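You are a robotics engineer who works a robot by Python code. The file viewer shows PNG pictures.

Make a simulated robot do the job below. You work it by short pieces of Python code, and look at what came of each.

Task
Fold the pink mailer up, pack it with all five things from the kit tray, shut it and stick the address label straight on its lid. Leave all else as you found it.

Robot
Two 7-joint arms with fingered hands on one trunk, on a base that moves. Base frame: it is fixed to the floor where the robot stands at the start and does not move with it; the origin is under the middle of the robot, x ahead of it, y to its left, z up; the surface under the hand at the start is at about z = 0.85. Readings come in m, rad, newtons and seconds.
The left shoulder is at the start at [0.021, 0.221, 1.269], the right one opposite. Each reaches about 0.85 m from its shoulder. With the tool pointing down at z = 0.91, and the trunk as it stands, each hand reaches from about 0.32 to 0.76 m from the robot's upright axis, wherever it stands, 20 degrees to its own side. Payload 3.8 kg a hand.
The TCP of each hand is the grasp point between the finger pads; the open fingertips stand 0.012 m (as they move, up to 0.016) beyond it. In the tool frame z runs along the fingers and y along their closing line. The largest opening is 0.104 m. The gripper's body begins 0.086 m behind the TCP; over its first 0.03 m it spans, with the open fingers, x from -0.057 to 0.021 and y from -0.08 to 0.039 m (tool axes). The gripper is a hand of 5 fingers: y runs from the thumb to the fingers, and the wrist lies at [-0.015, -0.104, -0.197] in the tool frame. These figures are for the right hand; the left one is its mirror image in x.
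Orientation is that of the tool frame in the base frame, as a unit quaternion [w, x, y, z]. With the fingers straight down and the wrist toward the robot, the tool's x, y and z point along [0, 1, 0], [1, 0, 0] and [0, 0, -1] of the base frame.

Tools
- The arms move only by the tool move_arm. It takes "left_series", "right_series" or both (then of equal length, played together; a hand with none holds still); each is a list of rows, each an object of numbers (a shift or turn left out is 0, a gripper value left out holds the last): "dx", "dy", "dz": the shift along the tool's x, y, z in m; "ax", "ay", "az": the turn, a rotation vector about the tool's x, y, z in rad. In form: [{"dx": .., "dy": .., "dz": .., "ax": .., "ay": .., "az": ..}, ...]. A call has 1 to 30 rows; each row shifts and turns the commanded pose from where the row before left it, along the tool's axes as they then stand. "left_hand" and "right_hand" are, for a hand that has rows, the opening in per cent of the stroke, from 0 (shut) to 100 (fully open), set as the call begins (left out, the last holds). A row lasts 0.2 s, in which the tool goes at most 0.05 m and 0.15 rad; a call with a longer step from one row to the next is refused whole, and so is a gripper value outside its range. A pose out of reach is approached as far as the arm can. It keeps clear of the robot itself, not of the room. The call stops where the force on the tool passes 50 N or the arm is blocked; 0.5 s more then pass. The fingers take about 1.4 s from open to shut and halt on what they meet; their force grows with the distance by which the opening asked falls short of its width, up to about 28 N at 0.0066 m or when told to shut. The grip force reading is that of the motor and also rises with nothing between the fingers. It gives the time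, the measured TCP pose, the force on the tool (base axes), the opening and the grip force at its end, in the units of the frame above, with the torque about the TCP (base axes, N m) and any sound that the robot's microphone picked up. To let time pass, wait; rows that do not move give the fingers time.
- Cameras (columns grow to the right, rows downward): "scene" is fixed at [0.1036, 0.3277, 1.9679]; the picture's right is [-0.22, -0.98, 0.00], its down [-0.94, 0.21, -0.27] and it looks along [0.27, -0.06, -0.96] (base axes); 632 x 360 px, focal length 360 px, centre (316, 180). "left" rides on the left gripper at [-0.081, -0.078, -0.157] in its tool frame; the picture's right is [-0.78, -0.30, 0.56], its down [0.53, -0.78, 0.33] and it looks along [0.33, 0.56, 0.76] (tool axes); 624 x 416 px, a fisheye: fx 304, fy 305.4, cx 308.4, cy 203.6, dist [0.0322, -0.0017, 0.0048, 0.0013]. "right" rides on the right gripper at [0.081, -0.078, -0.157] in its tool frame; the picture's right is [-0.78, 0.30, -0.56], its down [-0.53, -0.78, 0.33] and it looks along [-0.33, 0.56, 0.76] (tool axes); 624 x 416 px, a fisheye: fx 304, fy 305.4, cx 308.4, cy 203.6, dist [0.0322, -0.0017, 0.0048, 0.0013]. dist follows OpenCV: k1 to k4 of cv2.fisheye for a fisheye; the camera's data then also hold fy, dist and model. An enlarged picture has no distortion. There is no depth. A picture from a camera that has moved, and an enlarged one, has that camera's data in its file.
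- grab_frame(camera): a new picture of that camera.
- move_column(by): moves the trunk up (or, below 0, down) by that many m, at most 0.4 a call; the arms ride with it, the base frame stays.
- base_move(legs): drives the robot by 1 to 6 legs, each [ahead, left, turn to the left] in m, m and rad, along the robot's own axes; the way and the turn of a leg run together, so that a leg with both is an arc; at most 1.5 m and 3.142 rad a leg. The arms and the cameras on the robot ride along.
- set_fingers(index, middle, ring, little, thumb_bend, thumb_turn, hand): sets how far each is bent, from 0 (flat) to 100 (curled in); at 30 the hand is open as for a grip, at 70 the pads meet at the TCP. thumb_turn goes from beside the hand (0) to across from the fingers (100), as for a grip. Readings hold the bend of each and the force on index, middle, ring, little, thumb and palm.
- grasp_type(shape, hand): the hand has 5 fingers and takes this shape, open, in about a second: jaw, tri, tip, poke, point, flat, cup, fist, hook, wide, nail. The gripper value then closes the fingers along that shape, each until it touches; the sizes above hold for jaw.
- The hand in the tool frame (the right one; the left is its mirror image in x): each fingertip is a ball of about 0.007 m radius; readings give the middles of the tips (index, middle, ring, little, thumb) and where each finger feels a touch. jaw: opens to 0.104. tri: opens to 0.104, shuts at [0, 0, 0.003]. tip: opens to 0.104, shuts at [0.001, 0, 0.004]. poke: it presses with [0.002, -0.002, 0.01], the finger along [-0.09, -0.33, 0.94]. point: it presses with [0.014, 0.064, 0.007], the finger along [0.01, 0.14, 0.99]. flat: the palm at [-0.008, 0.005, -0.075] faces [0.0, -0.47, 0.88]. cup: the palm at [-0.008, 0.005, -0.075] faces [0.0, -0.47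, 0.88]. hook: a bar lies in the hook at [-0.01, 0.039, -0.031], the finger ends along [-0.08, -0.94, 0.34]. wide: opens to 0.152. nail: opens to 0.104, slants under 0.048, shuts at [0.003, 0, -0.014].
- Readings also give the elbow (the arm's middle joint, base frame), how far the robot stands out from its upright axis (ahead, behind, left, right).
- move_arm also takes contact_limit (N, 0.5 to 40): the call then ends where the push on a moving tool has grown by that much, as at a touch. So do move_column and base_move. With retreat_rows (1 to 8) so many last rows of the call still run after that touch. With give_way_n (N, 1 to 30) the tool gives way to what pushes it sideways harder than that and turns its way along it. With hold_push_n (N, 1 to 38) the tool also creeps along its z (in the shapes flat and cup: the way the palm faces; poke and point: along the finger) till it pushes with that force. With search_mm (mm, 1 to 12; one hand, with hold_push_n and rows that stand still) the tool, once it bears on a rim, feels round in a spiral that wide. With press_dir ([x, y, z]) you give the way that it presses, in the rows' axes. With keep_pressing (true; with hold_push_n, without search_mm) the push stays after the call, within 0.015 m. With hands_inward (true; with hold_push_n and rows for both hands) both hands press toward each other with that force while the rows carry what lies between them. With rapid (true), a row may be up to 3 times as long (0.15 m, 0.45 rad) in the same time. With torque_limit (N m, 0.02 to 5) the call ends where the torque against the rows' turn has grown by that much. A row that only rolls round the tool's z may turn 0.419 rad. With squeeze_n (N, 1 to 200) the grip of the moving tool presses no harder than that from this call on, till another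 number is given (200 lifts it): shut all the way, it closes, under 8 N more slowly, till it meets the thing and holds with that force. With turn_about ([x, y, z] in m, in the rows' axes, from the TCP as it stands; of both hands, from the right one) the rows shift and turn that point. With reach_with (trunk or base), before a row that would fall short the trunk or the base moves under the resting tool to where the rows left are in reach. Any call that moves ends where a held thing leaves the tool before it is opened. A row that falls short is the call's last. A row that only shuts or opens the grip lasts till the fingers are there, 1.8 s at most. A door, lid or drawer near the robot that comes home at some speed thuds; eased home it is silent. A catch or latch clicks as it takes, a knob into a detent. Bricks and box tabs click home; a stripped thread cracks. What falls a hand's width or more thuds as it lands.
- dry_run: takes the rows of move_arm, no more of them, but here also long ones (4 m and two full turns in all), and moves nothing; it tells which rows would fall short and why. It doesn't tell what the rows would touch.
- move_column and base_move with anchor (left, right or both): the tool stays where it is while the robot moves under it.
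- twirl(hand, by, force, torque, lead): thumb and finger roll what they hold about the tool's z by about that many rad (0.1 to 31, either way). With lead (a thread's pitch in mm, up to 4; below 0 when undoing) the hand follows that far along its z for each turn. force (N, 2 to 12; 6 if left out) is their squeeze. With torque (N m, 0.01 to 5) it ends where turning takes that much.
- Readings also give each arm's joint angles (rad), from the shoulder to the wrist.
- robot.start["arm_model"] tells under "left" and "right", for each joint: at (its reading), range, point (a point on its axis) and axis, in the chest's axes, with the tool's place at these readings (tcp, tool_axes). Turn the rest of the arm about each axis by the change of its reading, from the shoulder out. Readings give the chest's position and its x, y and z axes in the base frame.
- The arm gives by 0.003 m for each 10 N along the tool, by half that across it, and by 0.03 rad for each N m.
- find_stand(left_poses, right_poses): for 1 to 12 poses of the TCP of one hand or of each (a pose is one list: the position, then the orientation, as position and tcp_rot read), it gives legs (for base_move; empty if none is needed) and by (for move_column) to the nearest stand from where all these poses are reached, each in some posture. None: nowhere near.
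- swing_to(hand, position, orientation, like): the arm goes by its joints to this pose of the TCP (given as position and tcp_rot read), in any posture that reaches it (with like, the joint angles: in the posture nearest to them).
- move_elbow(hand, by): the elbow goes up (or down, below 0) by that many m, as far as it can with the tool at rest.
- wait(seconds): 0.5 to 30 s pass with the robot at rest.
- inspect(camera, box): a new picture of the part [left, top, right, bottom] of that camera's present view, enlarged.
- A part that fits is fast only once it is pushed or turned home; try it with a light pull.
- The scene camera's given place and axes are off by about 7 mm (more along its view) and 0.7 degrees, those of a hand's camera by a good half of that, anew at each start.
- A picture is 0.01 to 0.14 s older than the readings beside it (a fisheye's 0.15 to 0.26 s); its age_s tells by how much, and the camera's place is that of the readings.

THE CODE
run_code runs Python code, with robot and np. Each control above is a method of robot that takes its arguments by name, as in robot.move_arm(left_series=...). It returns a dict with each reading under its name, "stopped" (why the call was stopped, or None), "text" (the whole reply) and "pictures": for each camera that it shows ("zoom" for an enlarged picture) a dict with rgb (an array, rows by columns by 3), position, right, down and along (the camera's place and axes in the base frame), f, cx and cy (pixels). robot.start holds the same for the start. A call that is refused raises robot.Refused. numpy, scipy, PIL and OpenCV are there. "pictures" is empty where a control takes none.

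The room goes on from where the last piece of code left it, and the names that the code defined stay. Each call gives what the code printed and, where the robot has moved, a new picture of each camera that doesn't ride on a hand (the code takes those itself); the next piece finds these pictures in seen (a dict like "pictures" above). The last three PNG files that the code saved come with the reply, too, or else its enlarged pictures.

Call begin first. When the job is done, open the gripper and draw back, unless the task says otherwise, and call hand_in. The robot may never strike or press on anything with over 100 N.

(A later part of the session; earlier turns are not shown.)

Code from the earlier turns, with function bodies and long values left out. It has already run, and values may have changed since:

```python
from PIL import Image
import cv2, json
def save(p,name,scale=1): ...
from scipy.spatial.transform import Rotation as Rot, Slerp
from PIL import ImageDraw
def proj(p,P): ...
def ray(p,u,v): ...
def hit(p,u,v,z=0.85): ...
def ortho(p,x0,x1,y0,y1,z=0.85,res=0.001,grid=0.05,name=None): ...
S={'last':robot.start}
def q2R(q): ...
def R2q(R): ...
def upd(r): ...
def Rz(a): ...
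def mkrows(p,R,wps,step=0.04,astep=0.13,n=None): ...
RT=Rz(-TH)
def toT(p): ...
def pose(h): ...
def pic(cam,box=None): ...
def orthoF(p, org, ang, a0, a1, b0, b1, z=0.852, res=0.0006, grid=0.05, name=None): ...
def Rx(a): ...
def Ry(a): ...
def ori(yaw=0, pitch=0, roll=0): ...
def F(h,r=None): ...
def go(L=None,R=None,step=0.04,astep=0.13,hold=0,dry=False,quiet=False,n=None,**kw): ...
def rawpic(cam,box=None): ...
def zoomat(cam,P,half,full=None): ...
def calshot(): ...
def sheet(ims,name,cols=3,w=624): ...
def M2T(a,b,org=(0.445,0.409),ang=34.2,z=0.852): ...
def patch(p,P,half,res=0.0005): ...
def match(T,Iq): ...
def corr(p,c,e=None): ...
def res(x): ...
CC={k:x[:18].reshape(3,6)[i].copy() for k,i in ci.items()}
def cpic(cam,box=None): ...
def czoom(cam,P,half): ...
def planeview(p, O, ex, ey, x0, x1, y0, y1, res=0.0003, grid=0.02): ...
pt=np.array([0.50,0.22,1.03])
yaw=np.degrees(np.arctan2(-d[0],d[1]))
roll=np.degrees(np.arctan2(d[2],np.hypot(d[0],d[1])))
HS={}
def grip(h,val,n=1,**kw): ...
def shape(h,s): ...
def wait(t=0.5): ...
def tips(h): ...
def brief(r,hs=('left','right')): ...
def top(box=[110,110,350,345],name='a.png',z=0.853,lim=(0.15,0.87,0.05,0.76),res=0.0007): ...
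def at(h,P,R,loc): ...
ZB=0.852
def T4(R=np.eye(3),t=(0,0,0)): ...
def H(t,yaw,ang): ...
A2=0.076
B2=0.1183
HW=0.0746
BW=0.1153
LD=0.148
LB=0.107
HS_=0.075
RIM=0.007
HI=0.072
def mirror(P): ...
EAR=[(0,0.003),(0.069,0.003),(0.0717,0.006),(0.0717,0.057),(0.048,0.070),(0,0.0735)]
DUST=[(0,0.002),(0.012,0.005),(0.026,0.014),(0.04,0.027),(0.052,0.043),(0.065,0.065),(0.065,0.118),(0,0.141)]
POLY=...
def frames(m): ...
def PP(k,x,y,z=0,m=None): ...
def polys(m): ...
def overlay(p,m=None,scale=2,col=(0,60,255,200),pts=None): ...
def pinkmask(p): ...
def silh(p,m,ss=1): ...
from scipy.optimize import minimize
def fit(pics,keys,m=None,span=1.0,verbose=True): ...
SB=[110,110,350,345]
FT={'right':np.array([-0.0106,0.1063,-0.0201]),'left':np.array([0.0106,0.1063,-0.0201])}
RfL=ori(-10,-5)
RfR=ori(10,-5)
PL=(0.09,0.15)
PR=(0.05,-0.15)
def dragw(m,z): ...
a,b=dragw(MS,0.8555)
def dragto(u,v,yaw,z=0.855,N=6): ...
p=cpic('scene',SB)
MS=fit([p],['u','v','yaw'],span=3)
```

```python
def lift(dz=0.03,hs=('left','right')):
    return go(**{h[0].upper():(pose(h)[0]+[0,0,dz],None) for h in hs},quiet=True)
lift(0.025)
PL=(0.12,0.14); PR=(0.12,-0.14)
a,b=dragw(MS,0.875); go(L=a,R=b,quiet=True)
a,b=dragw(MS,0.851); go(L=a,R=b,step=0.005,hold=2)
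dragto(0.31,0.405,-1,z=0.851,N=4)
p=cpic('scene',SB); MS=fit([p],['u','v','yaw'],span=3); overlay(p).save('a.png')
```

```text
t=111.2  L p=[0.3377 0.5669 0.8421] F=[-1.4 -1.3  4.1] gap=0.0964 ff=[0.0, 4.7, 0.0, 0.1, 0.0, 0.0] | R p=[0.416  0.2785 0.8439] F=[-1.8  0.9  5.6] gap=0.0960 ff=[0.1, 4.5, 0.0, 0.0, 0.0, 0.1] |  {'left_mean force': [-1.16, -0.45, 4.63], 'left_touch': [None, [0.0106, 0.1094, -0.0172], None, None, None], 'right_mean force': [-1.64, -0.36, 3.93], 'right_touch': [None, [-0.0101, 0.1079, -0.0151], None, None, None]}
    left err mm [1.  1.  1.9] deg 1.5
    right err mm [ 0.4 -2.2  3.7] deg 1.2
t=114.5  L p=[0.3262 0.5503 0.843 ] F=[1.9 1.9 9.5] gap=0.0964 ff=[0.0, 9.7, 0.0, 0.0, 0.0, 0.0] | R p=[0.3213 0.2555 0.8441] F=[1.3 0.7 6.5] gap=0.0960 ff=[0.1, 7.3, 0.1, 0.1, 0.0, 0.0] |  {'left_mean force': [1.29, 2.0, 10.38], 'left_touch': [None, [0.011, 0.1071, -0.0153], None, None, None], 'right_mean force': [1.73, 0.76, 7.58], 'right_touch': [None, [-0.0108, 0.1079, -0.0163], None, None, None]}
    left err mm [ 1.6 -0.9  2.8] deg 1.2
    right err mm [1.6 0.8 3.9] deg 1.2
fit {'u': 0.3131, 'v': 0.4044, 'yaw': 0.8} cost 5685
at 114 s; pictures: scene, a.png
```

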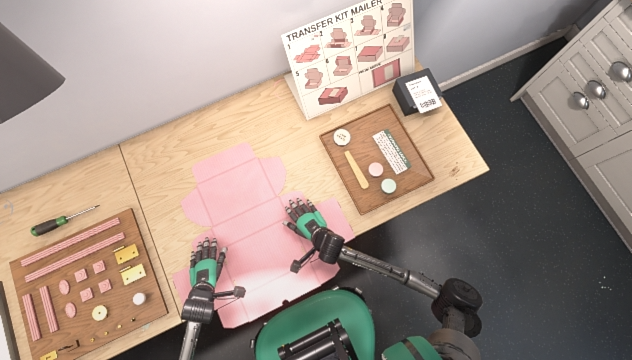

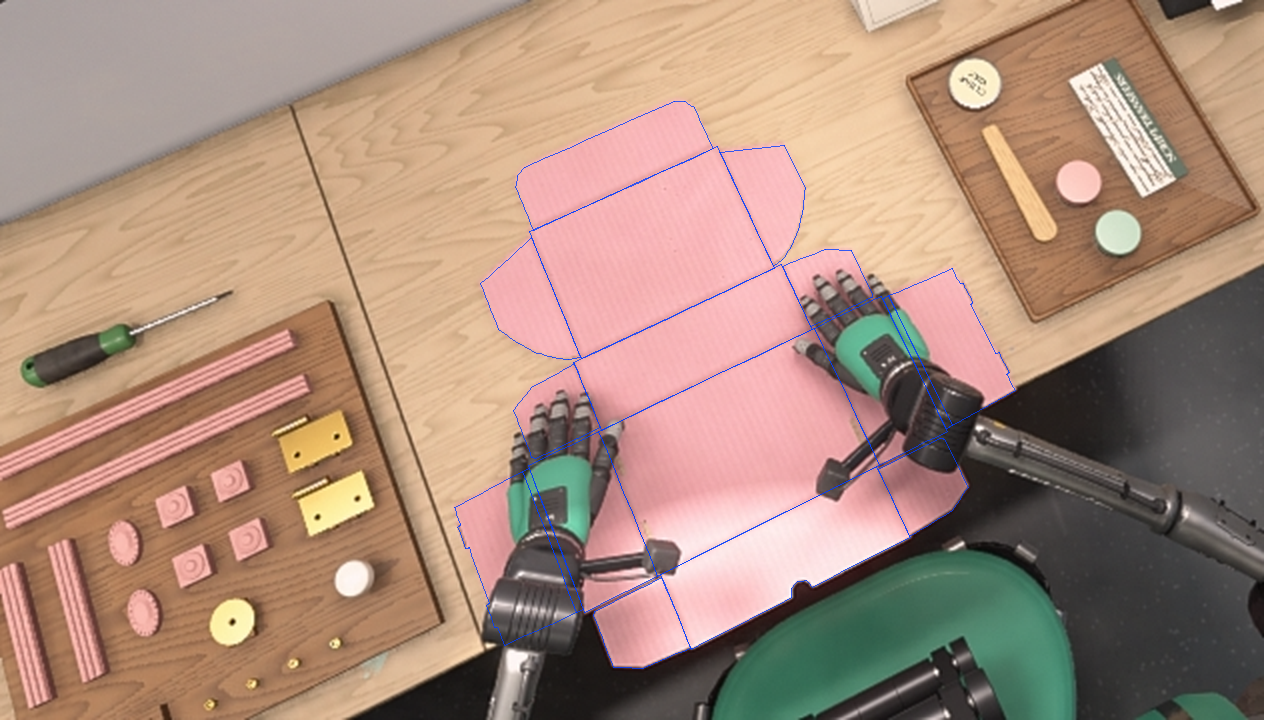

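```python
lift(0.05)
go(L=((0.44,0.62,1.0),ori(-15,0,-30)),R=(pt,ori(yaw,0,roll)),quiet=True)
def fingers(h,i=None,m=None,r=None,l=None,tb=None,tt=None):
    kw={k:v for k,v in dict(index=i,middle=m,ring=r,little=l,thumb_bend=tb,thumb_turn=tt).items() if v is not None}
    return upd(robot.set_fingers(hand=h,**kw))
ims=[]
for cfg in [(0,100,100,100,100,100),(0,100,100,100,100,50),(0,0,100,100,60,0),(15,15,15,15,0,0),(50,50,50,50,0,100),(70,70,70,70,100,0)]:
    fingers('right',*cfg); r=wait(1.0)
    print(cfg,r['right_bend'],r['right_fingertips'],r['right_shape'])
    p,Rm=pose('right'); z=czoom('left',p+Rm@np.array([0,0.01,-0.07]),110); HS[cfg]=(z,p,Rm)
    ims.append(planeview(z,p+Rm[:,0]*0.008,Rm[:,1],Rm[:,2],-0.11,0.12,-0.17,0.02,res=0.0005))
sheet(ims,'a.png',cols=3,w=460)
```

```text
(0, 100, 100, 100, 100, 100) [0.0, 73.0, 75.0, 76.0, 100.0, 32.0] [[0.0117, 0.0962, -0.0253], [-0.0108, -0.0014, -0.0021], [-0.026, -0.0042, -0.0084], [-0.0417, -0.0064, -0.0206], [0.0314, 0.037, -0.0393]] fingers
(0, 100, 100, 100, 100, 50) [0.0, 94.0, 96.0, 96.0, 100.0, 81.0] [[0.0117, 0.0962, -0.0253], [-0.0096, -0.0161, -0.0483], [-0.0235, -0.0169, -0.0539], [-0.0403, -0.0177, -0.0592], [0.024, 0.0356, -0.0359]] fingers
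(0, 0, 100, 100, 60, 0) [0.0, 34.0, 100.0, 100.0, 52.0, 33.0] [[0.0117, 0.0962, -0.0253], [-0.0106, 0.0563, -0.0005], [-0.0246, -0.0105, -0.0631], [-0.0392, -0.0102, -0.0672], [0.0822, -0.0086, -0.0345]] fingers
(15, 15, 15, 15, 0, 0) [14.0, 15.0, 52.0, 67.0, 5.0, 0.0] [[0.0091, 0.0798, -0.0076], [-0.011, 0.0839, -0.003], [-0.0281, 0.035, -0.0108], [-0.0446, 0.0199, -0.0258], [0.1068, -0.0444, -0.0883]] fingers
(50, 50, 50, 50, 0, 100) [49.0, 50.0, 51.0, 52.0, 10.0, 72.0] [[0.0063, 0.0344, 0.0032], [-0.011, 0.0328, 0.0037], [-0.0273, 0.0333, 0.0008], [-0.0524, 0.0284, -0.0123], [0.0389, -0.0762, -0.0104]] fingers
(70, 70, 70, 70, 100, 0) [70.0, 70.0, 70.0, 70.0, 100.0, 10.0] [[0.0059, 0.0068, 0.0044], [-0.0116, 0.0075, 0.004], [-0.027, 0.0083, 0.0001], [-0.0499, 0.0085, -0.0133], [0.0387, 0.0427, -0.053]] fingers
at 131 s; pictures: scene, a.png
```

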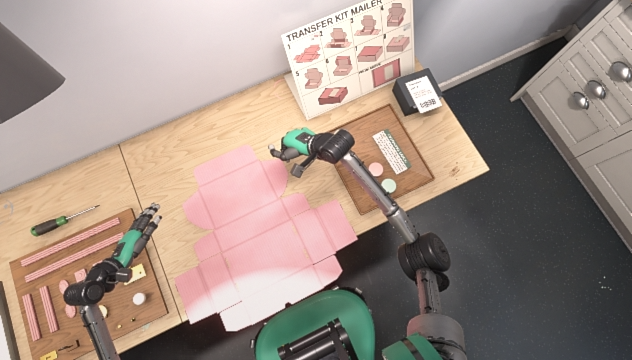

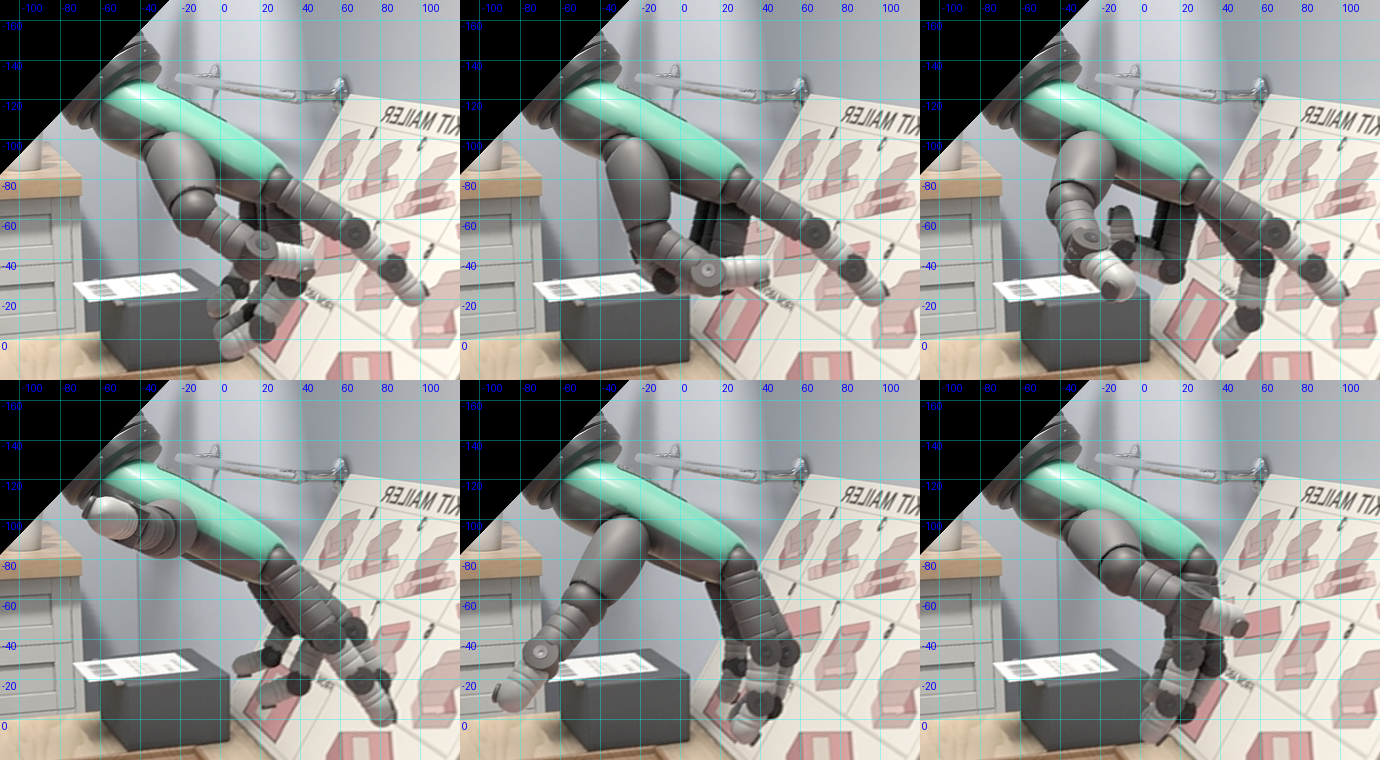

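```python
def fingers(h,i=None,m=None,r=None,l=None,tb=None,tt=None,tol=3):
    want=dict(index=i,middle=m,ring=r,little=l,thumb_bend=tb,thumb_turn=tt)
    kw={k:v for k,v in want.items() if v is not None}
    rr=upd(robot.set_fingers(hand=h,**kw))
    for it in range(6):
        b=rr[h+'_bend']
        if all(abs(b[j]-v)<=tol for j,v in enumerate(want.values()) if v is not None): break
        rr=wait(0.7)
        if np.abs(np.array(rr[h+'_bend'])-b).max()<2: break
    return rr
ims=[]
fingers('right',0,100,100,100,40,60)
for cfg in [(0,100,100,100,100,100),(0,100,100,100,100,0),(0,0,0,0,100,0)]:
    r=fingers('right',*cfg); r=wait(0.5)
    print(cfg,r['right_bend'],r['right_fingertips'],r['right_shape'])
    p,Rm=pose('right'); z=czoom('left',p+Rm@np.array([0,0.01,-0.07]),110); HS[cfg]=(z,p,Rm)
    ims.append(planeview(z,p+Rm[:,0]*0.008,Rm[:,1],Rm[:,2],-0.11,0.12,-0.17,0.02,res=0.0005))
    ims.append(Image.fromarray(cpic('right')['rgb']))
sheet(ims[0::2]+ims[1::2],'a.png',cols=3,w=460)
```

```text
(0, 100, 100, 100, 100, 100) [0.0, 100.0, 100.0, 100.0, 100.0, 93.0] [[0.0116, 0.0969, -0.0249], [-0.01, -0.0064, -0.0571], [-0.0254, -0.009, -0.063], [-0.039, -0.0101, -0.067], [0.0115, 0.0365, -0.0345]] fingers
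(0, 100, 100, 100, 100, 0) [0.0, 100.0, 100.0, 100.0, 100.0, 82.0] [[0.0116, 0.0969, -0.0249], [-0.01, -0.0064, -0.0571], [-0.0254, -0.009, -0.063], [-0.039, -0.0101, -0.067], [0.0231, 0.0365, -0.0355]] fingers
(0, 0, 0, 0, 100, 0) [0.0, 0.0, 0.0, 0.0, 97.0, 0.0] [[0.0127, 0.0962, -0.025], [-0.0107, 0.106, -0.0184], [-0.0328, 0.0997, -0.0257], [-0.0545, 0.0761, -0.0371], [0.0403, 0.0437, -0.0543]] fingers
at 146 s; pictures: scene, a.png
```

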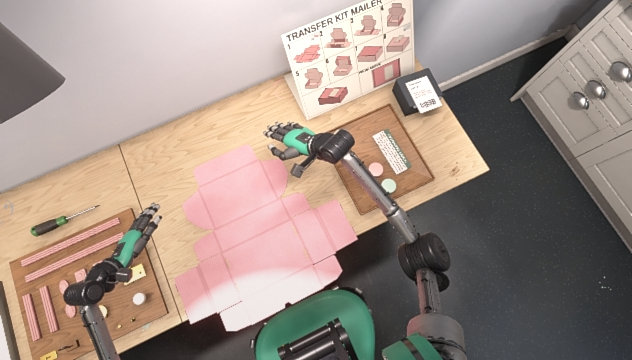

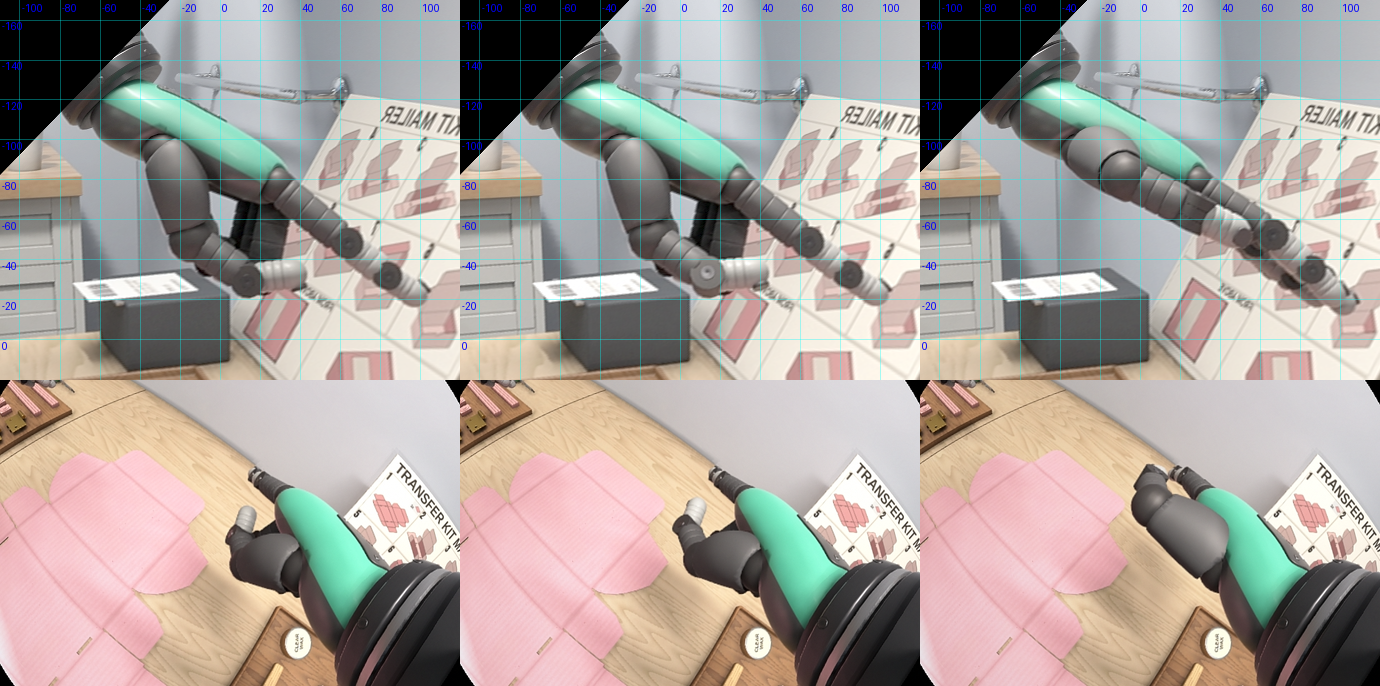

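```python
STICK=(0,100,100,100,100,100)
fingers('right',0,100,100,100,40,60); fingers('right',*STICK)
fingers('left',0,100,100,100,40,60); r=fingers('left',*STICK); r=wait(0.5)
print(r['left_fingertips'],r['right_fingertips'])
def mx(h,p): 
    p=np.array(p,float)
    if h=='left': p[...,0]*=-1
    return p
TIP={h:mx(h,[0.0118,0.0965,-0.025]) for h in('left','right')}
Rs=np.array([[0,1,0],[0.785,0,0.6195],[0.6195,0,-0.785]]).T
Rs=Rot.from_matrix(Rs).as_matrix()
def so(yaw,down,roll=0): return Rz(yaw)@Ry(down)@Rx(roll)@Rs
def st(h,P,yaw,down,roll=0): return at(h,P,so(yaw,down,roll),TIP[h])
KN=np.array([[0.010,0.028,-0.079],[-0.010,0.030,-0.078],[-0.028,0.026,-0.080],[-0.044,0.018,-0.084]])
FL=[(0.046,0.026,0.016),(0.048,0.030,0.017),(0.045,0.028,0.017),(0.036,0.022,0.016)]
def caps(a,b,r,ds=0.006):
    a=np.array(a,float);b=np.array(b,float); n=max(2,int(np.linalg.norm(b-a)/max(ds,r*0.7))+1)
    return [(*q,r) for q in np.linspace(a,b,n)]
def handmodel(h,ft=None,tb=None):
    ft=mx(h,ft if ft is not None else S['last'][h+'_fingertips']); out=[]; lab=[]
    def add(l,name): out.extend(l); lab.extend([name]*len(l))
    for i in range(4):
        d=ft[i]-KN[i]; D=np.hypot(d[1],d[2]); l=FL[i]; best=None
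        for q in np.radians(np.arange(0,115,2)):
            e=l[0]+l[1]*np.exp(1j*q)+l[2]*np.exp(1j*1.7*q)
            if best is None or abs(abs(e)-D)<best[0]: best=(abs(abs(e)-D),q,e)
        _,q,e=best; a0=np.angle(d[1]+1j*d[2])-np.angle(e)
        j1=l[0]*np.exp(1j*a0); j2=j1+l[1]*np.exp(1j*(a0+q))
        J=[KN[i],KN[i]+[d[0]*0.5,j1.real,j1.imag],KN[i]+[d[0]*0.8,j2.real,j2.imag],ft[i]]
        nm='IMRL'[i]; add(caps(J[0],J[1],0.009),nm+'1'); add(caps(J[1],J[2],0.0078),nm+'2'); add(caps(J[2],J[3],0.007),nm+'3')
    c=np.array([0.008,-0.030,-0.100]); t=ft[4]; d=t-c; D=np.linalg.norm(d); e1=d/D
    e2=np.array([0.5*(t[0]>0.03),-0.8,0.4]); e2=e2-e1*(e2@e1); e2/=np.linalg.norm(e2); l=(0.051,0.036,0.022); best=None
    for q in np.radians(np.arange(0,90,2)):
        e=l[0]+l[1]*np.exp(1j*q)+l[2]*np.exp(1j*2*q)
        if best is None or abs(abs(e)-D)<best[0]: best=(abs(abs(e)-D),q,e)
    _,q,e=best; a0=-np.angle(e); j1=l[0]*np.exp(1j*a0); j2=j1+l[1]*np.exp(1j*(a0+q))
    J=[c,c+e1*j1.real-e2*j1.imag,c+e1*j2.real-e2*j2.imag,t]
    add(caps(J[0],J[0]*0.2+J[1]*0.8,0.015),'T1'); add(caps(J[1],J[2],0.010),'T2'); add(caps(J[2],J[3],0.008),'T3')
    for x0,x1 in ((0.004,0.009),(-0.015,-0.008),(-0.025,-0.026),(-0.038,-0.043)):
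        add(caps((x0,-0.045,-0.112),(x1,-0.005,-0.098),0.018),'palm'); add(caps((x1,-0.005,-0.098),(x1,0.022,-0.084),0.014),'palm')
    add(caps((-0.015,-0.072,-0.157),(-0.015,-0.104,-0.197),0.040),'wrist'); add([(-0.015,-0.104,-0.197,0.052)],'wrist')
    add([(0.085,-0.084,-0.166,0.022)],'cam'); add(caps((0.085,-0.084,-0.166),(0.01,-0.085,-0.17),0.009),'cam')
    out=np.array(out); out[:,:3]=mx(h,out[:,:3]); return out,np.array(lab)
from matplotlib.path import Path as _P
```

```text
[[-0.0118, 0.0961, -0.024], [0.0096, -0.0074, -0.0584], [0.025, -0.009, -0.062], [0.0389, -0.0104, -0.0667], [-0.0106, 0.0363, -0.034]] [[0.0127, 0.0962, -0.025], [-0.0096, -0.0069, -0.0582], [-0.0252, -0.0096, -0.0627], [-0.0388, -0.0099, -0.0668], [0.0116, 0.0369, -0.034]]
Traceback (most recent call last):
  File "code24", line 45, in <module>
    from matplotlib.path import Path as _P
ModuleNotFoundError: No module named 'matplotlib'
at 162 s; pictures: scene
```

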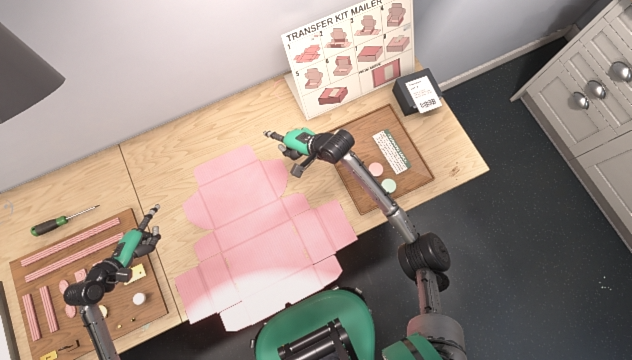

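```python
def pdist(P2,poly):
    A=np.array(poly); B=np.roll(A,-1,0); E=B-A
    t=np.clip(((P2[:,None]-A)*E).sum(-1)/(E*E).sum(-1),0,1); d=np.linalg.norm(P2[:,None]-(A+t[...,None]*E),axis=-1).min(1)
    y=P2[:,1:2]; x=P2[:,0:1]
    with np.errstate(all='ignore'):
        cr=((A[:,1]>y)!=(B[:,1]>y))&(x<A[:,0]+(y-A[:,1])*E[:,0]/E[:,1])
    return np.where(cr.sum(1)%2==1,0,d)
ZT=0.851
BOXES={'table':((0.246,-0.36,0.80),(0.86,1.6,ZT)),'wall':((0.855,-1,0),(1.0,2,2)),'trayL':((0.28,0.718,0.85),(0.635,1.15,0.895)),'trayK':((0.297,-0.2,0.85),(0.60,0.088,0.868)),'kit':((0.33,-0.12,0.85),(0.57,0.055,0.895)),'card':((0.66,-0.32,0.85),(0.85,0.10,1.17)),'printer':((0.52,-0.34,0.85),(0.66,-0.19,0.94))}
def hworld(h,ps,hm=None):
    sp,lab=hm or handmodel(h); return ps[0]+sp[:,:3]@ps[1].T,sp[:,3],lab
def clear(h,ps,m=None,hm=None,thr=0.008,other=None,skip=()):
    C,rad,lab=hworld(h,ps,hm); out={}
    def note(k,d):
        for l in set(lab[d<thr]):
            if (k,l) in skip or k in skip or l in skip: continue
            out[k+':'+l]=round(float(d[lab==l].min())*1000)
    for k,T in frames(m or MS).items():
        Q=(C-T[:3,3])@T[:3,:3]; note(k,np.hypot(pdist(Q[:,:2],POLY[k]),Q[:,2])-rad-0.001)
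    for k,(lo,hi) in BOXES.items():
        note(k,np.linalg.norm(np.maximum(0,np.maximum(np.array(lo)-C,C-np.array(hi))),axis=1)-rad)
    if other is not None:
        C2,r2,l2=other; note('hand',(np.linalg.norm(C[:,None]-C2,axis=-1)-r2).min(1)-rad-0.01)
    return out
def mod(**kw): m=dict(MS); m.update(kw); return m
def oth(h): return 'left' if h=='right' else 'right'
def check(h,path,ms=None,thr=0.008,other='now',skip=(),hm=None):
    hm=hm or handmodel(h); o=hworld(oth(h),pose(oth(h))) if isinstance(other,str) else other
    for i,ps_ in enumerate(path):
        c=clear(h,ps_,ms[i] if ms else None,hm,thr,o,skip)
        if c: print(' ',i,c)
def draw(hands,m=None,name='a.png',views=((0,-1,0),(0,0,-1),(1,0,0)),ctr=None,span=0.6,W=440):
    m=m or MS; ctr=np.array(ctr if ctr is not None else [m['u'],m['v'],0.95]); ims=[]
    for vd in views:
        vd=np.array(vd,float); vd/=np.linalg.norm(vd); up=np.array([0,0,1.]) if abs(vd[2])<0.99 else np.array([1.,0,0])
        ex=np.cross(vd,up); ex/=np.linalg.norm(ex); ey=np.cross(vd,ex); s=W/span
        I=Image.new('RGB',(W,W),'white'); d=ImageDraw.Draw(I,'RGBA'); f=lambda P:np.stack([(P-ctr)@ex*s+W/2,(P-ctr)@ey*s+W/2],-1)
        d.line([tuple(q) for q in f(np.array([[0.246,-0.3,ZT],[0.246,1,ZT],[0.855,1,ZT],[0.855,-0.3,ZT],[0.246,-0.3,ZT]]))],fill='brown')
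        for k,P in polys(m).items(): d.polygon([tuple(q) for q in f(P)],fill=(255,150,170,70),outline=(200,0,60,255))
        for (C,rad,lab),col in zip(hands,[(0,140,0,50),(0,0,220,50),(200,120,0,50)]*3):
            for q,r_ in zip(f(C),rad*s): d.ellipse([q[0]-r_,q[1]-r_,q[0]+r_,q[1]+r_],fill=col)
        ims.append(I)
    sheet(ims,name,cols=len(ims),w=W)
holdL=st('left',PP('base',0.045,0.03,0.008),-70,52)
ths=[-12,0,15,30,45,60,75,90,105,120]
def fpath(th): return st('right',PP('F',0.052,0.04,-0.0085,mod(F=th)),55,np.interp(th,[0,30,90,135],[-12,-5,25,45]))
path=[fpath(t) for t in ths]
check('left',[holdL]*3,[mod(F=t) for t in (0,90,135)],other=None)
check('right',path,[mod(F=max(t,0)) for t in ths],other=hworld('left',holdL))
go(L=holdL,dry=True)
pre=[st('right',(0.20,0.20,1.0),40,30),st('right',(0.12,0.30,0.93),55,0),st('right',(0.125,0.32,0.83),55,-12)]
check('right',pre)
go(R=pre+path,dry=True)
draw([hworld('left',holdL),hworld('right',path[1]),hworld('right',path[-1])],mod(F=120),span=0.7)
```

```text
0 {'base:I3': -1, 'table:I3': 1}
  1 {'base:I3': -1, 'table:I3': 1}
  2 {'base:I3': -1, 'table:I3': 1}
  1 {'F:I3': 0, 'F:I1': 2, 'F:I2': 0}
  2 {'F:I3': 1, 'F:I1': 5, 'F:I2': 1}
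  3 {'F:I3': 1, 'F:I2': 3, 'eFR:palm': 6}
  4 {'F:I3': 1, 'F:I2': 3, 'eFR:L1': 6, 'eFR:palm': -2}
  5 {'F:I3': 1, 'F:I2': 4, 'eFR:L1': 1, 'eFR:R1': 8, 'eFR:palm': -6}
  6 {'F:I3': 1, 'F:I2': 6, 'eFR:L1': 2, 'eFR:L2': 7, 'eFR:palm': -1}
  7 {'F:I3': 1, 'F:I2': 7, 'eFR:L1': 4, 'eFR:L2': 5}
  8 {'F:I3': 1, 'eFR:L1': 7}
  9 {'F:I3': 1}
DRY every row is in reach
DRY right hand would fall short: row 2, 3, 4, 5 (row 2: joint 4 at its end (1 is at the shoulder); short by 0.047 m and 0.052 rad; another posture of the arm reaches the last pose; with reach_with the robot looks for a place from which the rows are in reach)
at 162 s; pictures: scene, a.png
```

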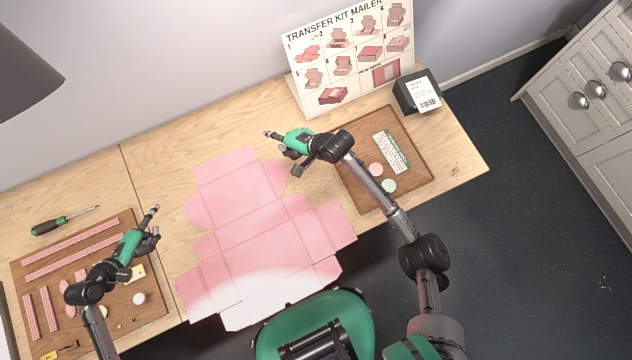

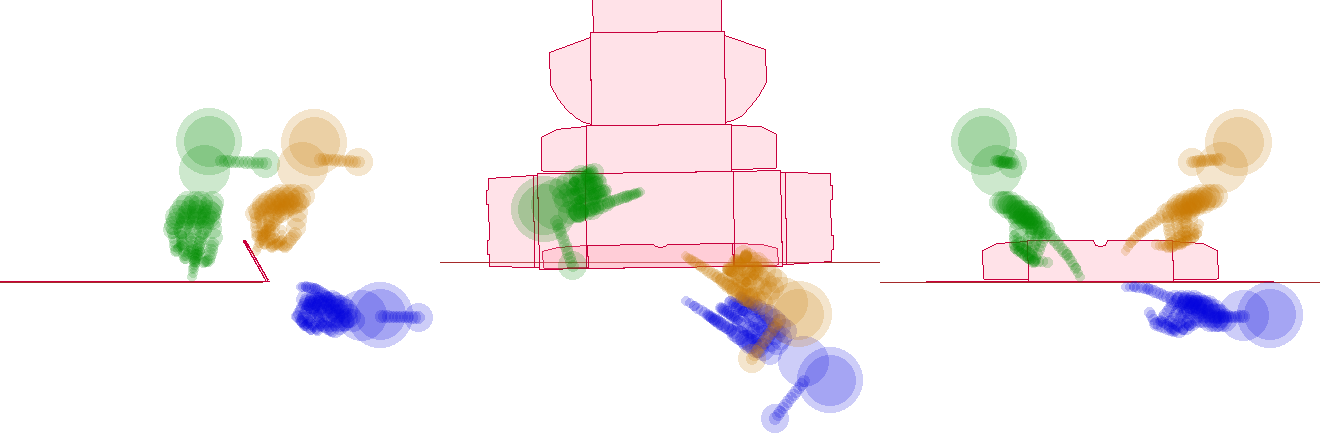

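```python
AM=robot.start['arm_model']
def chest():
    r=S['last']; return RT@np.array(r['chest position']), RT@np.array(r['chest axes']).T
def fk(h,q,ch=None):
    a=AM[h]; R=np.eye(3); t=np.zeros(3); pts=[]; axs=[]
    for i in range(7):
        ax=np.array(a['axis'][i]); ax=ax/np.linalg.norm(ax); p=np.array(a['point'][i])
        pts.append(R@p+t); axs.append(R@ax)
        Ri=Rot.from_rotvec(ax*(q[i]-a['at'][i])).as_matrix(); t=t+R@(p-Ri@p); R=R@Ri
    c,Rc=ch or chest()
    return c+Rc@(R@np.array(a['tcp'])+t), Rc@R@np.array(a['tool_axes']).T, c+np.array(pts)@Rc.T, np.array(axs)@Rc.T
for h in ('left','right'):
    p,R,pts,_=fk(h,S['last'][h+'_joint angles']); print(p-pose(h)[0],np.degrees(Rot.from_matrix(R.T@pose(h)[1]).magnitude()),pts[[1,3,5]])
def ik(h,ps_,q0=None,ch=None,it=60):
    q=np.array(q0 if q0 is not None else S['last'][h+'_joint angles'],float); lo,hi=np.array(AM[h]['range']).T; ch=ch or chest()
    for k in range(it):
        p,R,pts,axs=fk(h,q,ch); e=np.r_[ps_[0]-p,0.25*Rot.from_matrix(ps_[1]@R.T).as_rotvec()]
        J=np.vstack([np.cross(axs,p-pts).T,0.25*axs.T]); mg=np.minimum(q-lo,hi-q)
        Wi=np.diag(np.clip(mg/0.3,0.02,1)); Jp=Wi@J.T@np.linalg.inv(J@Wi@J.T+1e-4*np.eye(6))
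        g=np.where(q-lo<0.35,0.35-(q-lo),0)-np.where(hi-q<0.35,0.35-(hi-q),0)
        dq=Jp@e+(np.eye(7)-Jp@J)@g*0.3; dq*=min(1,0.3/(np.abs(dq).max()+1e-9)); q=np.clip(q+dq,lo+0.01,hi-0.01)
        if np.linalg.norm(e)<3e-4 and k>8: break
    return q,np.linalg.norm(e),np.minimum(q-lo,hi-q)
def ikpath(h,path,ch=None,q0=None,show=True):
    q=q0; p,R=pose(h); prev=(p,R); out=[]
    for i,ps_ in enumerate(path):
        n=max(1,int(np.linalg.norm(ps_[0]-prev[0])/0.05),int(Rot.from_matrix(prev[1].T@ps_[1]).magnitude()/0.25)); worst=0
        rv=Rot.from_matrix(prev[1].T@ps_[1]).as_rotvec()
        for j in range(1,n+1):
            q,e,mg=ik(h,(prev[0]+(ps_[0]-prev[0])*j/n,prev[1]@Rot.from_rotvec(rv*j/n).as_matrix()),q,ch,it=25); worst=max(worst,e)
        prev=ps_; pts=fk(h,q,ch)[2]; out.append(q)
        if show: print(' ',i,'err %.3f'%worst,'minmargin j%d %.2f'%(mg.argmin()+1,mg.min()),'q',np.round(q,2),'elbow',np.round(pts[3],2),'wrist',np.round(pts[5],2))
    return out
def fpath(th): return st('right',PP('F',0.052,0.04,-0.0085,mod(F=th)),40,np.interp(th,[0,30,90,135],[-15,-8,20,45]))
path=[fpath(t) for t in ths]
pre=[st('right',(0.35,0.18,0.96),40,25),st('right',(0.135,0.24,0.90),50,0),st('right',(0.135,0.32,0.83),45,-15)]
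check('right',pre+path,[MS]*3+[mod(F=max(t,0)) for t in ths],other=hworld('left',holdL))
ikpath('right',pre+path)
go(R=pre+path,dry=True)
```

```text
[-0.0001  0.0005  0.0005] 0.19688456068478222 [[-0.077   0.6253  1.2698]
 [ 0.0564  0.781   1.0598]
 [ 0.3677  0.7531  1.1636]]
[-0.0001  0.0001  0.    ] 0.1365732234521356 [[-0.0767  0.1832  1.2697]
 [ 0.1208  0.0427  1.1042]
 [ 0.4186  0.1277  1.2162]]
  4 {'F:I3': 1, 'F:I1': 7, 'F:I2': 0}
  5 {'F:I3': 1, 'F:I2': 3}
  6 {'F:I3': 1, 'F:I2': 5}
  7 {'F:I3': 1, 'F:I2': 6}
  8 {'F:I3': 1, 'F:I2': 8}
  9 {'F:I3': 1}
  10 {'F:I3': 1}
  11 {'F:I3': 1}
  12 {'F:I3': 1}
  0 err 0.000 minmargin j4 0.44 q [-0.51  1.    0.23  2.07  1.43 -0.71 -0.63] elbow [-0.13 -0.07  1.12] wrist [0.19 0.01 1.08]
  1 err 0.000 minmargin j1 0.25 q [-0.9   0.26  0.34  1.95  2.01 -1.04 -1.96] elbow [-0.29  0.1   1.08] wrist [-0.01  0.02  0.91]
  2 err 0.000 minmargin j2 0.41 q [-0.63  0.01  0.17  1.45  2.14 -1.2  -2.43] elbow [-0.23  0.17  1.02] wrist [-0.03  0.12  0.77]
  3 err 0.000 minmargin j2 0.32 q [-0.57 -0.08  0.1   1.46  2.12 -1.03 -2.45] elbow [-0.22  0.2   1.01] wrist [0.01 0.18 0.77]
  4 err 0.000 minmargin j2 0.34 q [-0.6  -0.06  0.08  1.52  2.13 -1.01 -2.43] elbow [-0.23  0.2   1.02] wrist [0.01 0.18 0.79]
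  5 err 0.000 minmargin j2 0.36 q [-0.68 -0.04  0.06  1.67  2.07 -0.91 -2.34] elbow [-0.25  0.19  1.03] wrist [0.   0.17 0.81]
  6 err 0.000 minmargin j2 0.40 q [-0.74  0.    0.03  1.8   2.   -0.81 -2.23] elbow [-0.26  0.18  1.04] wrist [0.   0.17 0.84]
  7 err 0.000 minmargin j1 0.34 q [-0.81  0.11 -0.03  1.98  1.84 -0.61 -2.  ] elbow [-0.27  0.15  1.05] wrist [0.01 0.17 0.89]
  8 err 0.000 minmargin j1 0.33 q [-0.83  0.31 -0.11  2.13  1.54 -0.4  -1.57] elbow [-0.27  0.1   1.07] wrist [0.02 0.17 0.93]
  9 err 0.000 minmargin j4 0.26 q [-0.81  0.32 -0.1   2.26  1.02 -0.48 -1.03] elbow [-0.27  0.1   1.06] wrist [0.04 0.18 0.97]
  10 err 0.000 minmargin j4 0.17 q [-0.77  0.2  -0.07  2.34  0.73 -0.73 -0.82] elbow [-0.26  0.13  1.05] wrist [0.06 0.19 1.  ]
  11 err 0.000 minmargin j4 0.11 q [-0.66  0.13 -0.08  2.4   0.51 -1.01 -0.66] elbow [-0.24  0.15  1.03] wrist [0.09 0.2  1.04]
  12 err 0.000 minmargin j4 0.11 q [-0.51  0.1  -0.13  2.4   0.36 -1.26 -0.54] elbow [-0.2   0.16  1.01] wrist [0.12 0.21 1.07]
DRY right hand would fall short: row 17, 18, 19, 29, 30 (row 17: the arm would meet the robot's body; short by 0.033 m and 0.07 rad; another posture of the arm reaches the last pose; with reach_with the robot looks for a place from which the rows are in reach)
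at 162 s; pictures: scene
```

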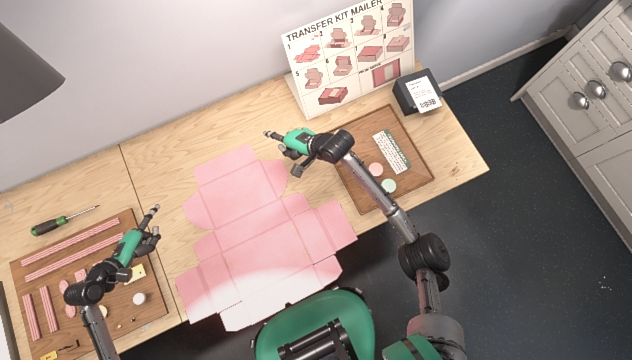

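```python
w=[st('right',(0.40,-0.10,1.10),-30,40),st('right',(0.10,-0.42,1.05),-90,35),st('right',(-0.25,-0.40,1.0),-150,35)]
t=go(R=w,dry=True)
if 'every row' in t:
    go(R=w,step=0.05,astep=0.15); wait(); save(cpic('right'),'a.png',1.5)
```

```text
DRY every row is in reach
t=166.7  R p=[-0.1734 -0.3402  0.9636] F=[-0.7 -0.2 -0.1] gap=0.0453 ff=[0.0, 0.0, 0.0, 0.0, 0.0, 0.0] |  
    right err mm [ 0.3  2.1 -5.9] deg 0.2
at 167 s; pictures: scene, a.png
```

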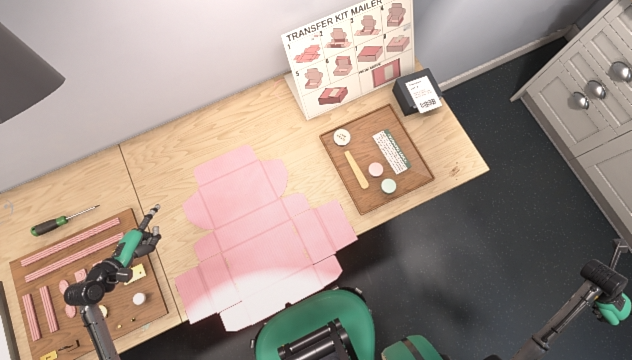

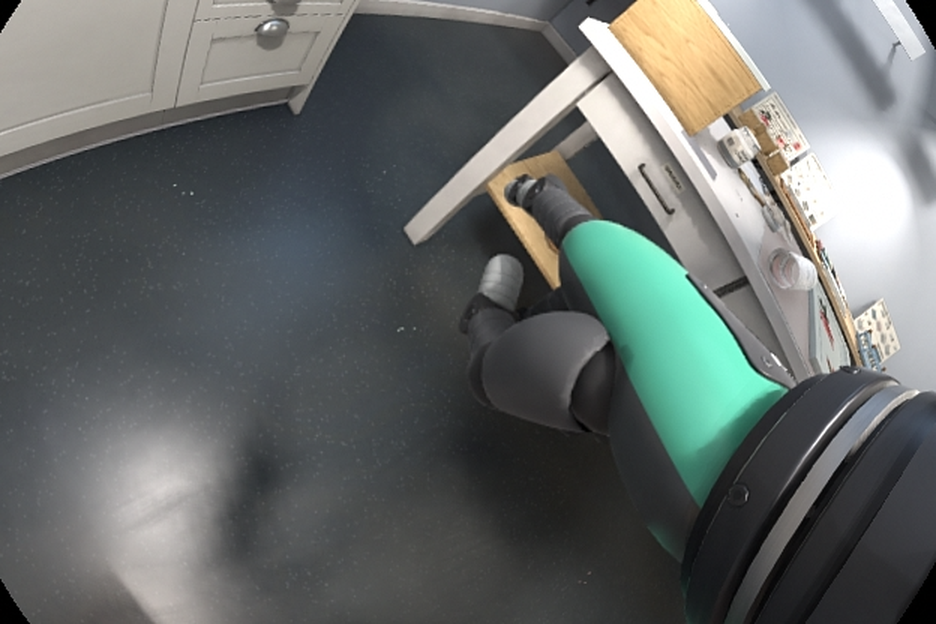

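```python
c=cpic('right')
print(hit(c,417/1.5,242/1.5,0), hit(c,296/1.5,112/1.5,0))
for z in (0.78,0.85):
    print([hit(c,u/1.5,v/1.5,z) for u,v in ((585,22),(680,160),(790,360))])
go(R=[w[1],w[0]],step=0.05,astep=0.15)
```

```text
[-1.0967 -0.636   0.    ] [-0.9459 -1.245   0.    ]
[array([-1.4758, -0.9035,  0.78  ]), array([-1.4032, -0.3817,  0.78  ]), array([-1.4229,  0.3183,  0.78  ])]
[array([-1.1825, -0.7918,  0.85  ]), array([-1.1249, -0.3779,  0.85  ]), array([-1.1406,  0.1773,  0.85  ])]
t=170.7  R p=[ 0.3096 -0.0628  1.0787] F=[-0.6  0.4  0.4] gap=0.0453 ff=[0.1, 0.0, 0.0, 0.0, 0.1, 0.0] |
at 171 s; pictures: scene
```

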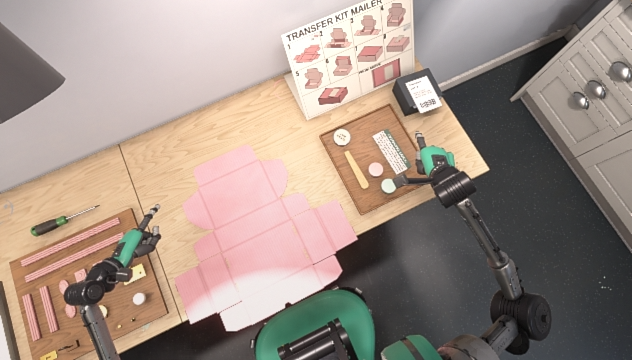

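```python
r=upd(robot.base_move(legs=[[-0.11,0,0]])); print(r['robot x, y, heading'])
go(L=st('left',(0.42,0.62,1.03),-25,55),R=st('right',(0.42,0.19,1.03),25,55))
wait()
def three(m=None,name='a.png',P=None,half=170,sb=None):
    P=P if P is not None else PP('base',0.03,0,0.02)
    ps_=[cpic('scene',sb or SB),czoom('left',P,half),czoom('right',P,half)]
    if name: sheet([overlay(p,m,1) for p in ps_],name,cols=3,w=520)
    return ps_
ps3=three(half=200)
ms=[fit([p],['u','v','yaw']) for p in ps3]
```

```text
[-0.2938, 0.3423, 0.227]
t=174.8  L p=[0.3338 0.6734 1.0356] F=[-0.2  0.  -0.2] gap=0.0454 ff=[0.1, 0.0, 0.1, 0.0, 0.0, 0.0] | R p=[0.3327 0.1384 1.0349] F=[-0.6  0.2 -0.1] gap=0.0453 ff=[0.0, 0.0, 0.1, 0.1, 0.0, 0.0] |  
fit {'u': 0.3029, 'v': 0.4009, 'yaw': 1.1} cost 7629
fit {'u': 0.2986, 'v': 0.3971, 'yaw': 1.7} cost 2909
fit {'u': 0.2978, 'v': 0.3998, 'yaw': 1.1} cost 5490
at 175 s; pictures: scene, a.png
```

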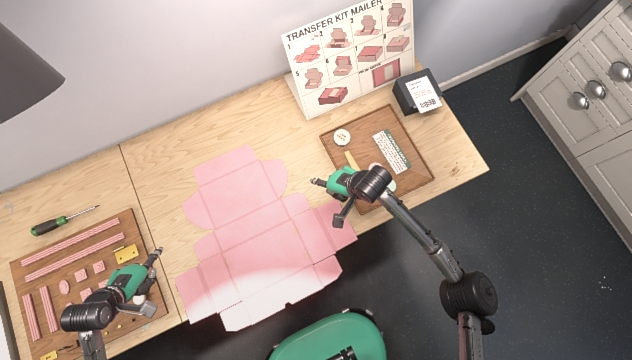

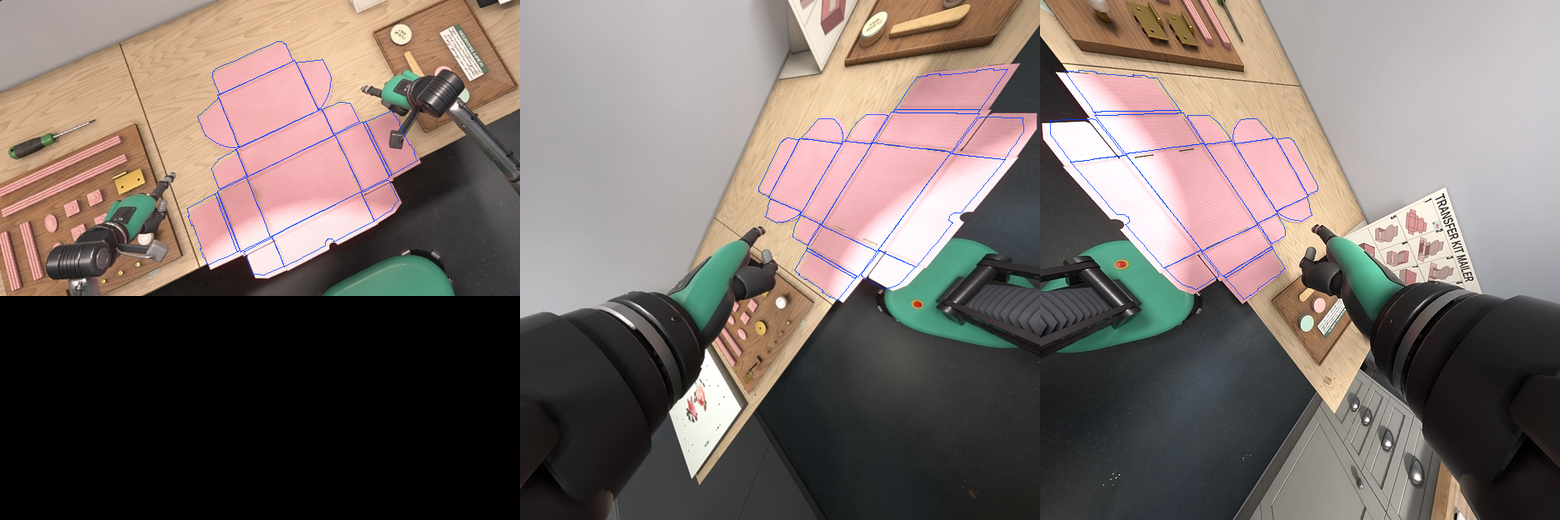

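```python
CC['scene'][:3]+=[-0.0045,-0.0025,0]
for k,(lo,hi) in list(BOXES.items()): BOXES[k]=(np.array(lo)+[-0.0045,-0.0025,0],np.array(hi)+[-0.0045,-0.0025,0])
MS.update(u=0.2983,v=0.3985,yaw=1.3)
def press(h,P,yaw,down,roll=0,N=6,above=0.03,keep=True):
    P=np.array(P,float); R=so(yaw,down,roll); K=h[0].upper()
    go(**{K:[at(h,P+[0,0,above+0.007],R,TIP[h]),at(h,P+[0,0,0.013],R,TIP[h])]},quiet=True)
    r=go(**{K:at(h,P+[0,0,-0.008],R,TIP[h])},step=0.004,contact_limit=min(N,3),quiet=True)
    r=upd(robot.move_arm(**{h+'_series':[{'dx':0}]*6},hold_push_n=N,press_dir=[float(a) for a in R.T@[0,0,-1]],keep_pressing=keep)); brief(r,[h]); print('tip',tips(h)[0])
    return r
press('left',PP('base',0.042,0.03,0.001),-65,52)
def fpath(th): return st('right',PP('F',0.052,0.04,-0.0085,mod(F=th)),40,np.interp(th,[0,30,90,135],[-15,-8,20,45]))
path=[fpath(t) for t in ths]
pre=[st('right',(0.13,0.22,0.92),45,5),st('right',(0.12,0.31,0.83),42,-15)]
check('right',pre+path[:1])
go(R=pre+path,dry=True)
```

```text
t=178.7  L p=[0.3095 0.5239 0.857 ] F=[ 0.3 -1.4  2.8] gap=0.0449 ff=[2.4, 0.1, 0.0, 0.0, 0.0, 0.0] | STOP: stopped in row 5 (left hand): the force on the tool changed by as much as was asked; the commanded pose now li {'left_touch': [[-0.0121, 0.0955, -0.0183], None, None, None, None]}
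    left err mm [ 1.3 -0.9 13.4] deg 0.6
t=180.4  L p=[0.3096 0.5249 0.8546] F=[-1.7  1.   3.8] gap=0.0475 ff=[3.3, 0.0, 0.0, 0.1, 0.0, 0.0] |  {'left_mean force': [-0.6, 0.51, 4.31], 'left_still pressing with': 6, 'left_touch': [[-0.0119, 0.1, -0.0218], None, None, None, None], 'right_mean force': [0.03, 0.21, 0.13]}
tip [0.3417 0.428  0.8588]
DRY every row is in reach
at 180 s; pictures: scene
```

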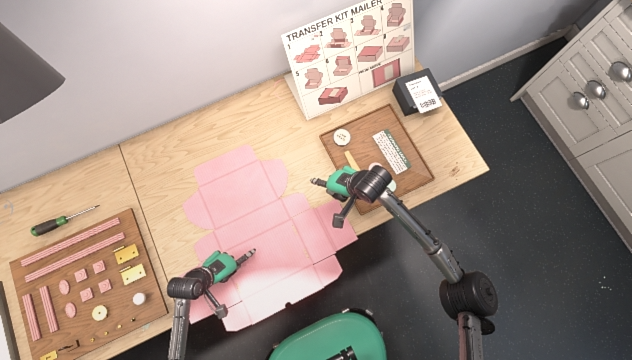

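```python
go(R=pre+path[:1],step=0.05,astep=0.15)
def meanF(h,t=1.0):
    r=wait(t); return RT@np.array(r[h+'_mean force'])
print('F0',meanF('right'))
for th in (0,10,20,30,45):
    go(R=fpath(th),step=0.006,quiet=True)
    f=meanF('right'); print(th,np.round(f,2),S['last']['right_finger forces'],np.round(tips('right')[0],4),'L',S['last']['left_finger forces'][0])
three(mod(F=45));
```

```text
t=183.7  R p=[0.1531 0.3207 0.7409] F=[-0.5  0.4 -0.7] gap=0.0453 ff=[0.0, 0.0, 0.0, 0.1, 0.0, 0.0] |  {'left_still pressing with': 6, 'left_touch': [[-0.012, 0.1021, -0.0282], None, None, None, None]}
F0 [-0.1427  0.1362  0.08  ]
0 [ 0.12 -0.11 -0.24] [0.1, 0.1, 0.0, 0.0, 0.1, 0.1] [0.1732 0.3567 0.8428] L 6.8
10 [ 0.23  0.37 -1.52] [1.4, 0.0, 0.0, 0.0, 0.0, 0.0] [0.1707 0.3581 0.8504] L 4.8
20 [-0.11 -0.08 -1.97] [2.3, 0.0, 0.0, 0.0, 0.1, 0.0] [0.1638 0.3593 0.8675] L 8.7
30 [-0.31  0.02 -2.05] [2.2, 0.1, 0.0, 0.1, 0.1, 0.1] [0.1698 0.3594 0.8701] L 8.8
45 [-0.61  0.09 -2.64] [2.9, 0.0, 0.0, 0.0, 0.0, 0.1] [0.1771 0.3581 0.8836] L 10.2
at 196 s; pictures: scene, a.png
```

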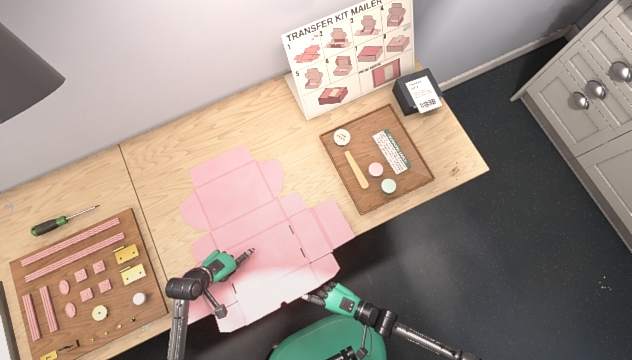

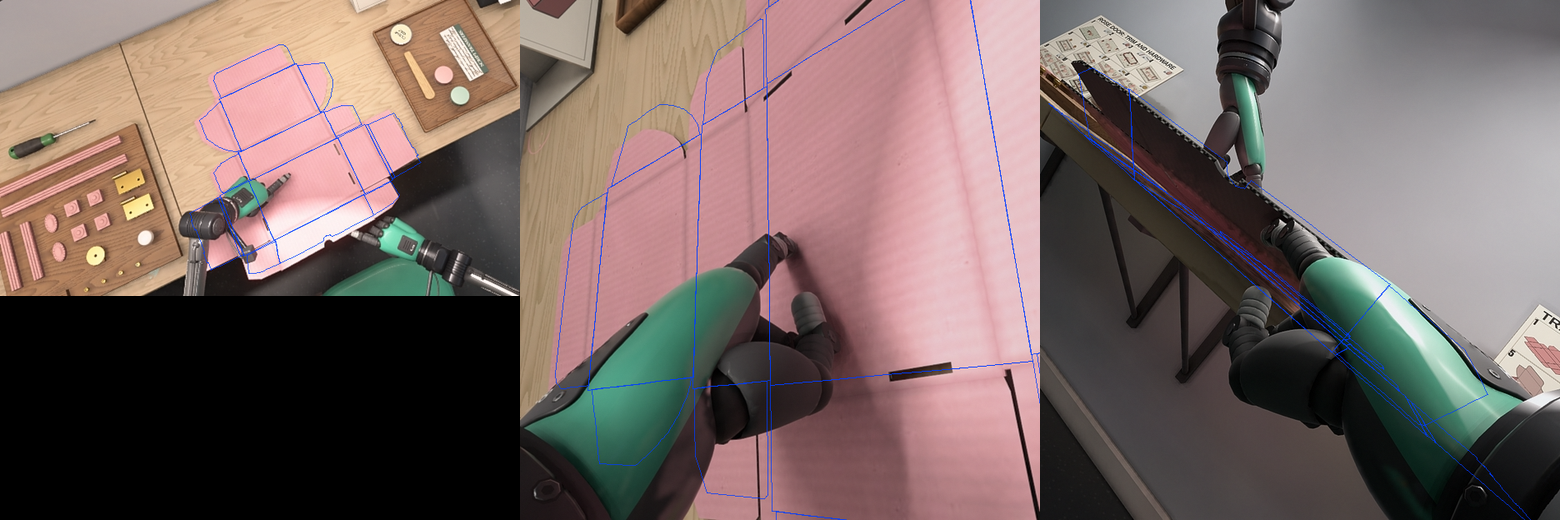

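```python
go(R=[fpath(20),fpath(0),fpath(-15)],step=0.01)
p,R=pose('left'); go(L=(p+[0,0.0,0.05],None),step=0.01)
wait()
ps3=three()
MS=fit(ps3[:1],['u','v','yaw','F'])
sheet([overlay(p,MS,1) for p in ps3],'a.png',cols=3,w=520)
```

```text
t=199.0  R p=[0.1554 0.3231 0.7401] F=[-0.7  0.1 -0.7] gap=0.0460 ff=[0.0, 0.0, 0.1, 0.1, 0.1, 0.0] |  {'left_still pressing with': 6, 'left_touch': [[-0.0142, 0.0997, -0.0233], None, None, None, None]}
t=200.4  L p=[0.3106 0.5231 0.9   ] F=[0.1 0.4 0.1] gap=0.0453 ff=[0.1, 0.0, 0.0, 0.0, 0.0, 0.0] |  
    left err mm [ 2.4  0.1 -3.9] deg 0.6
fit {'u': 0.3081, 'v': 0.4064, 'yaw': 4.9, 'F': 0.6} cost 6271
at 201 s; pictures: scene, a.png
```

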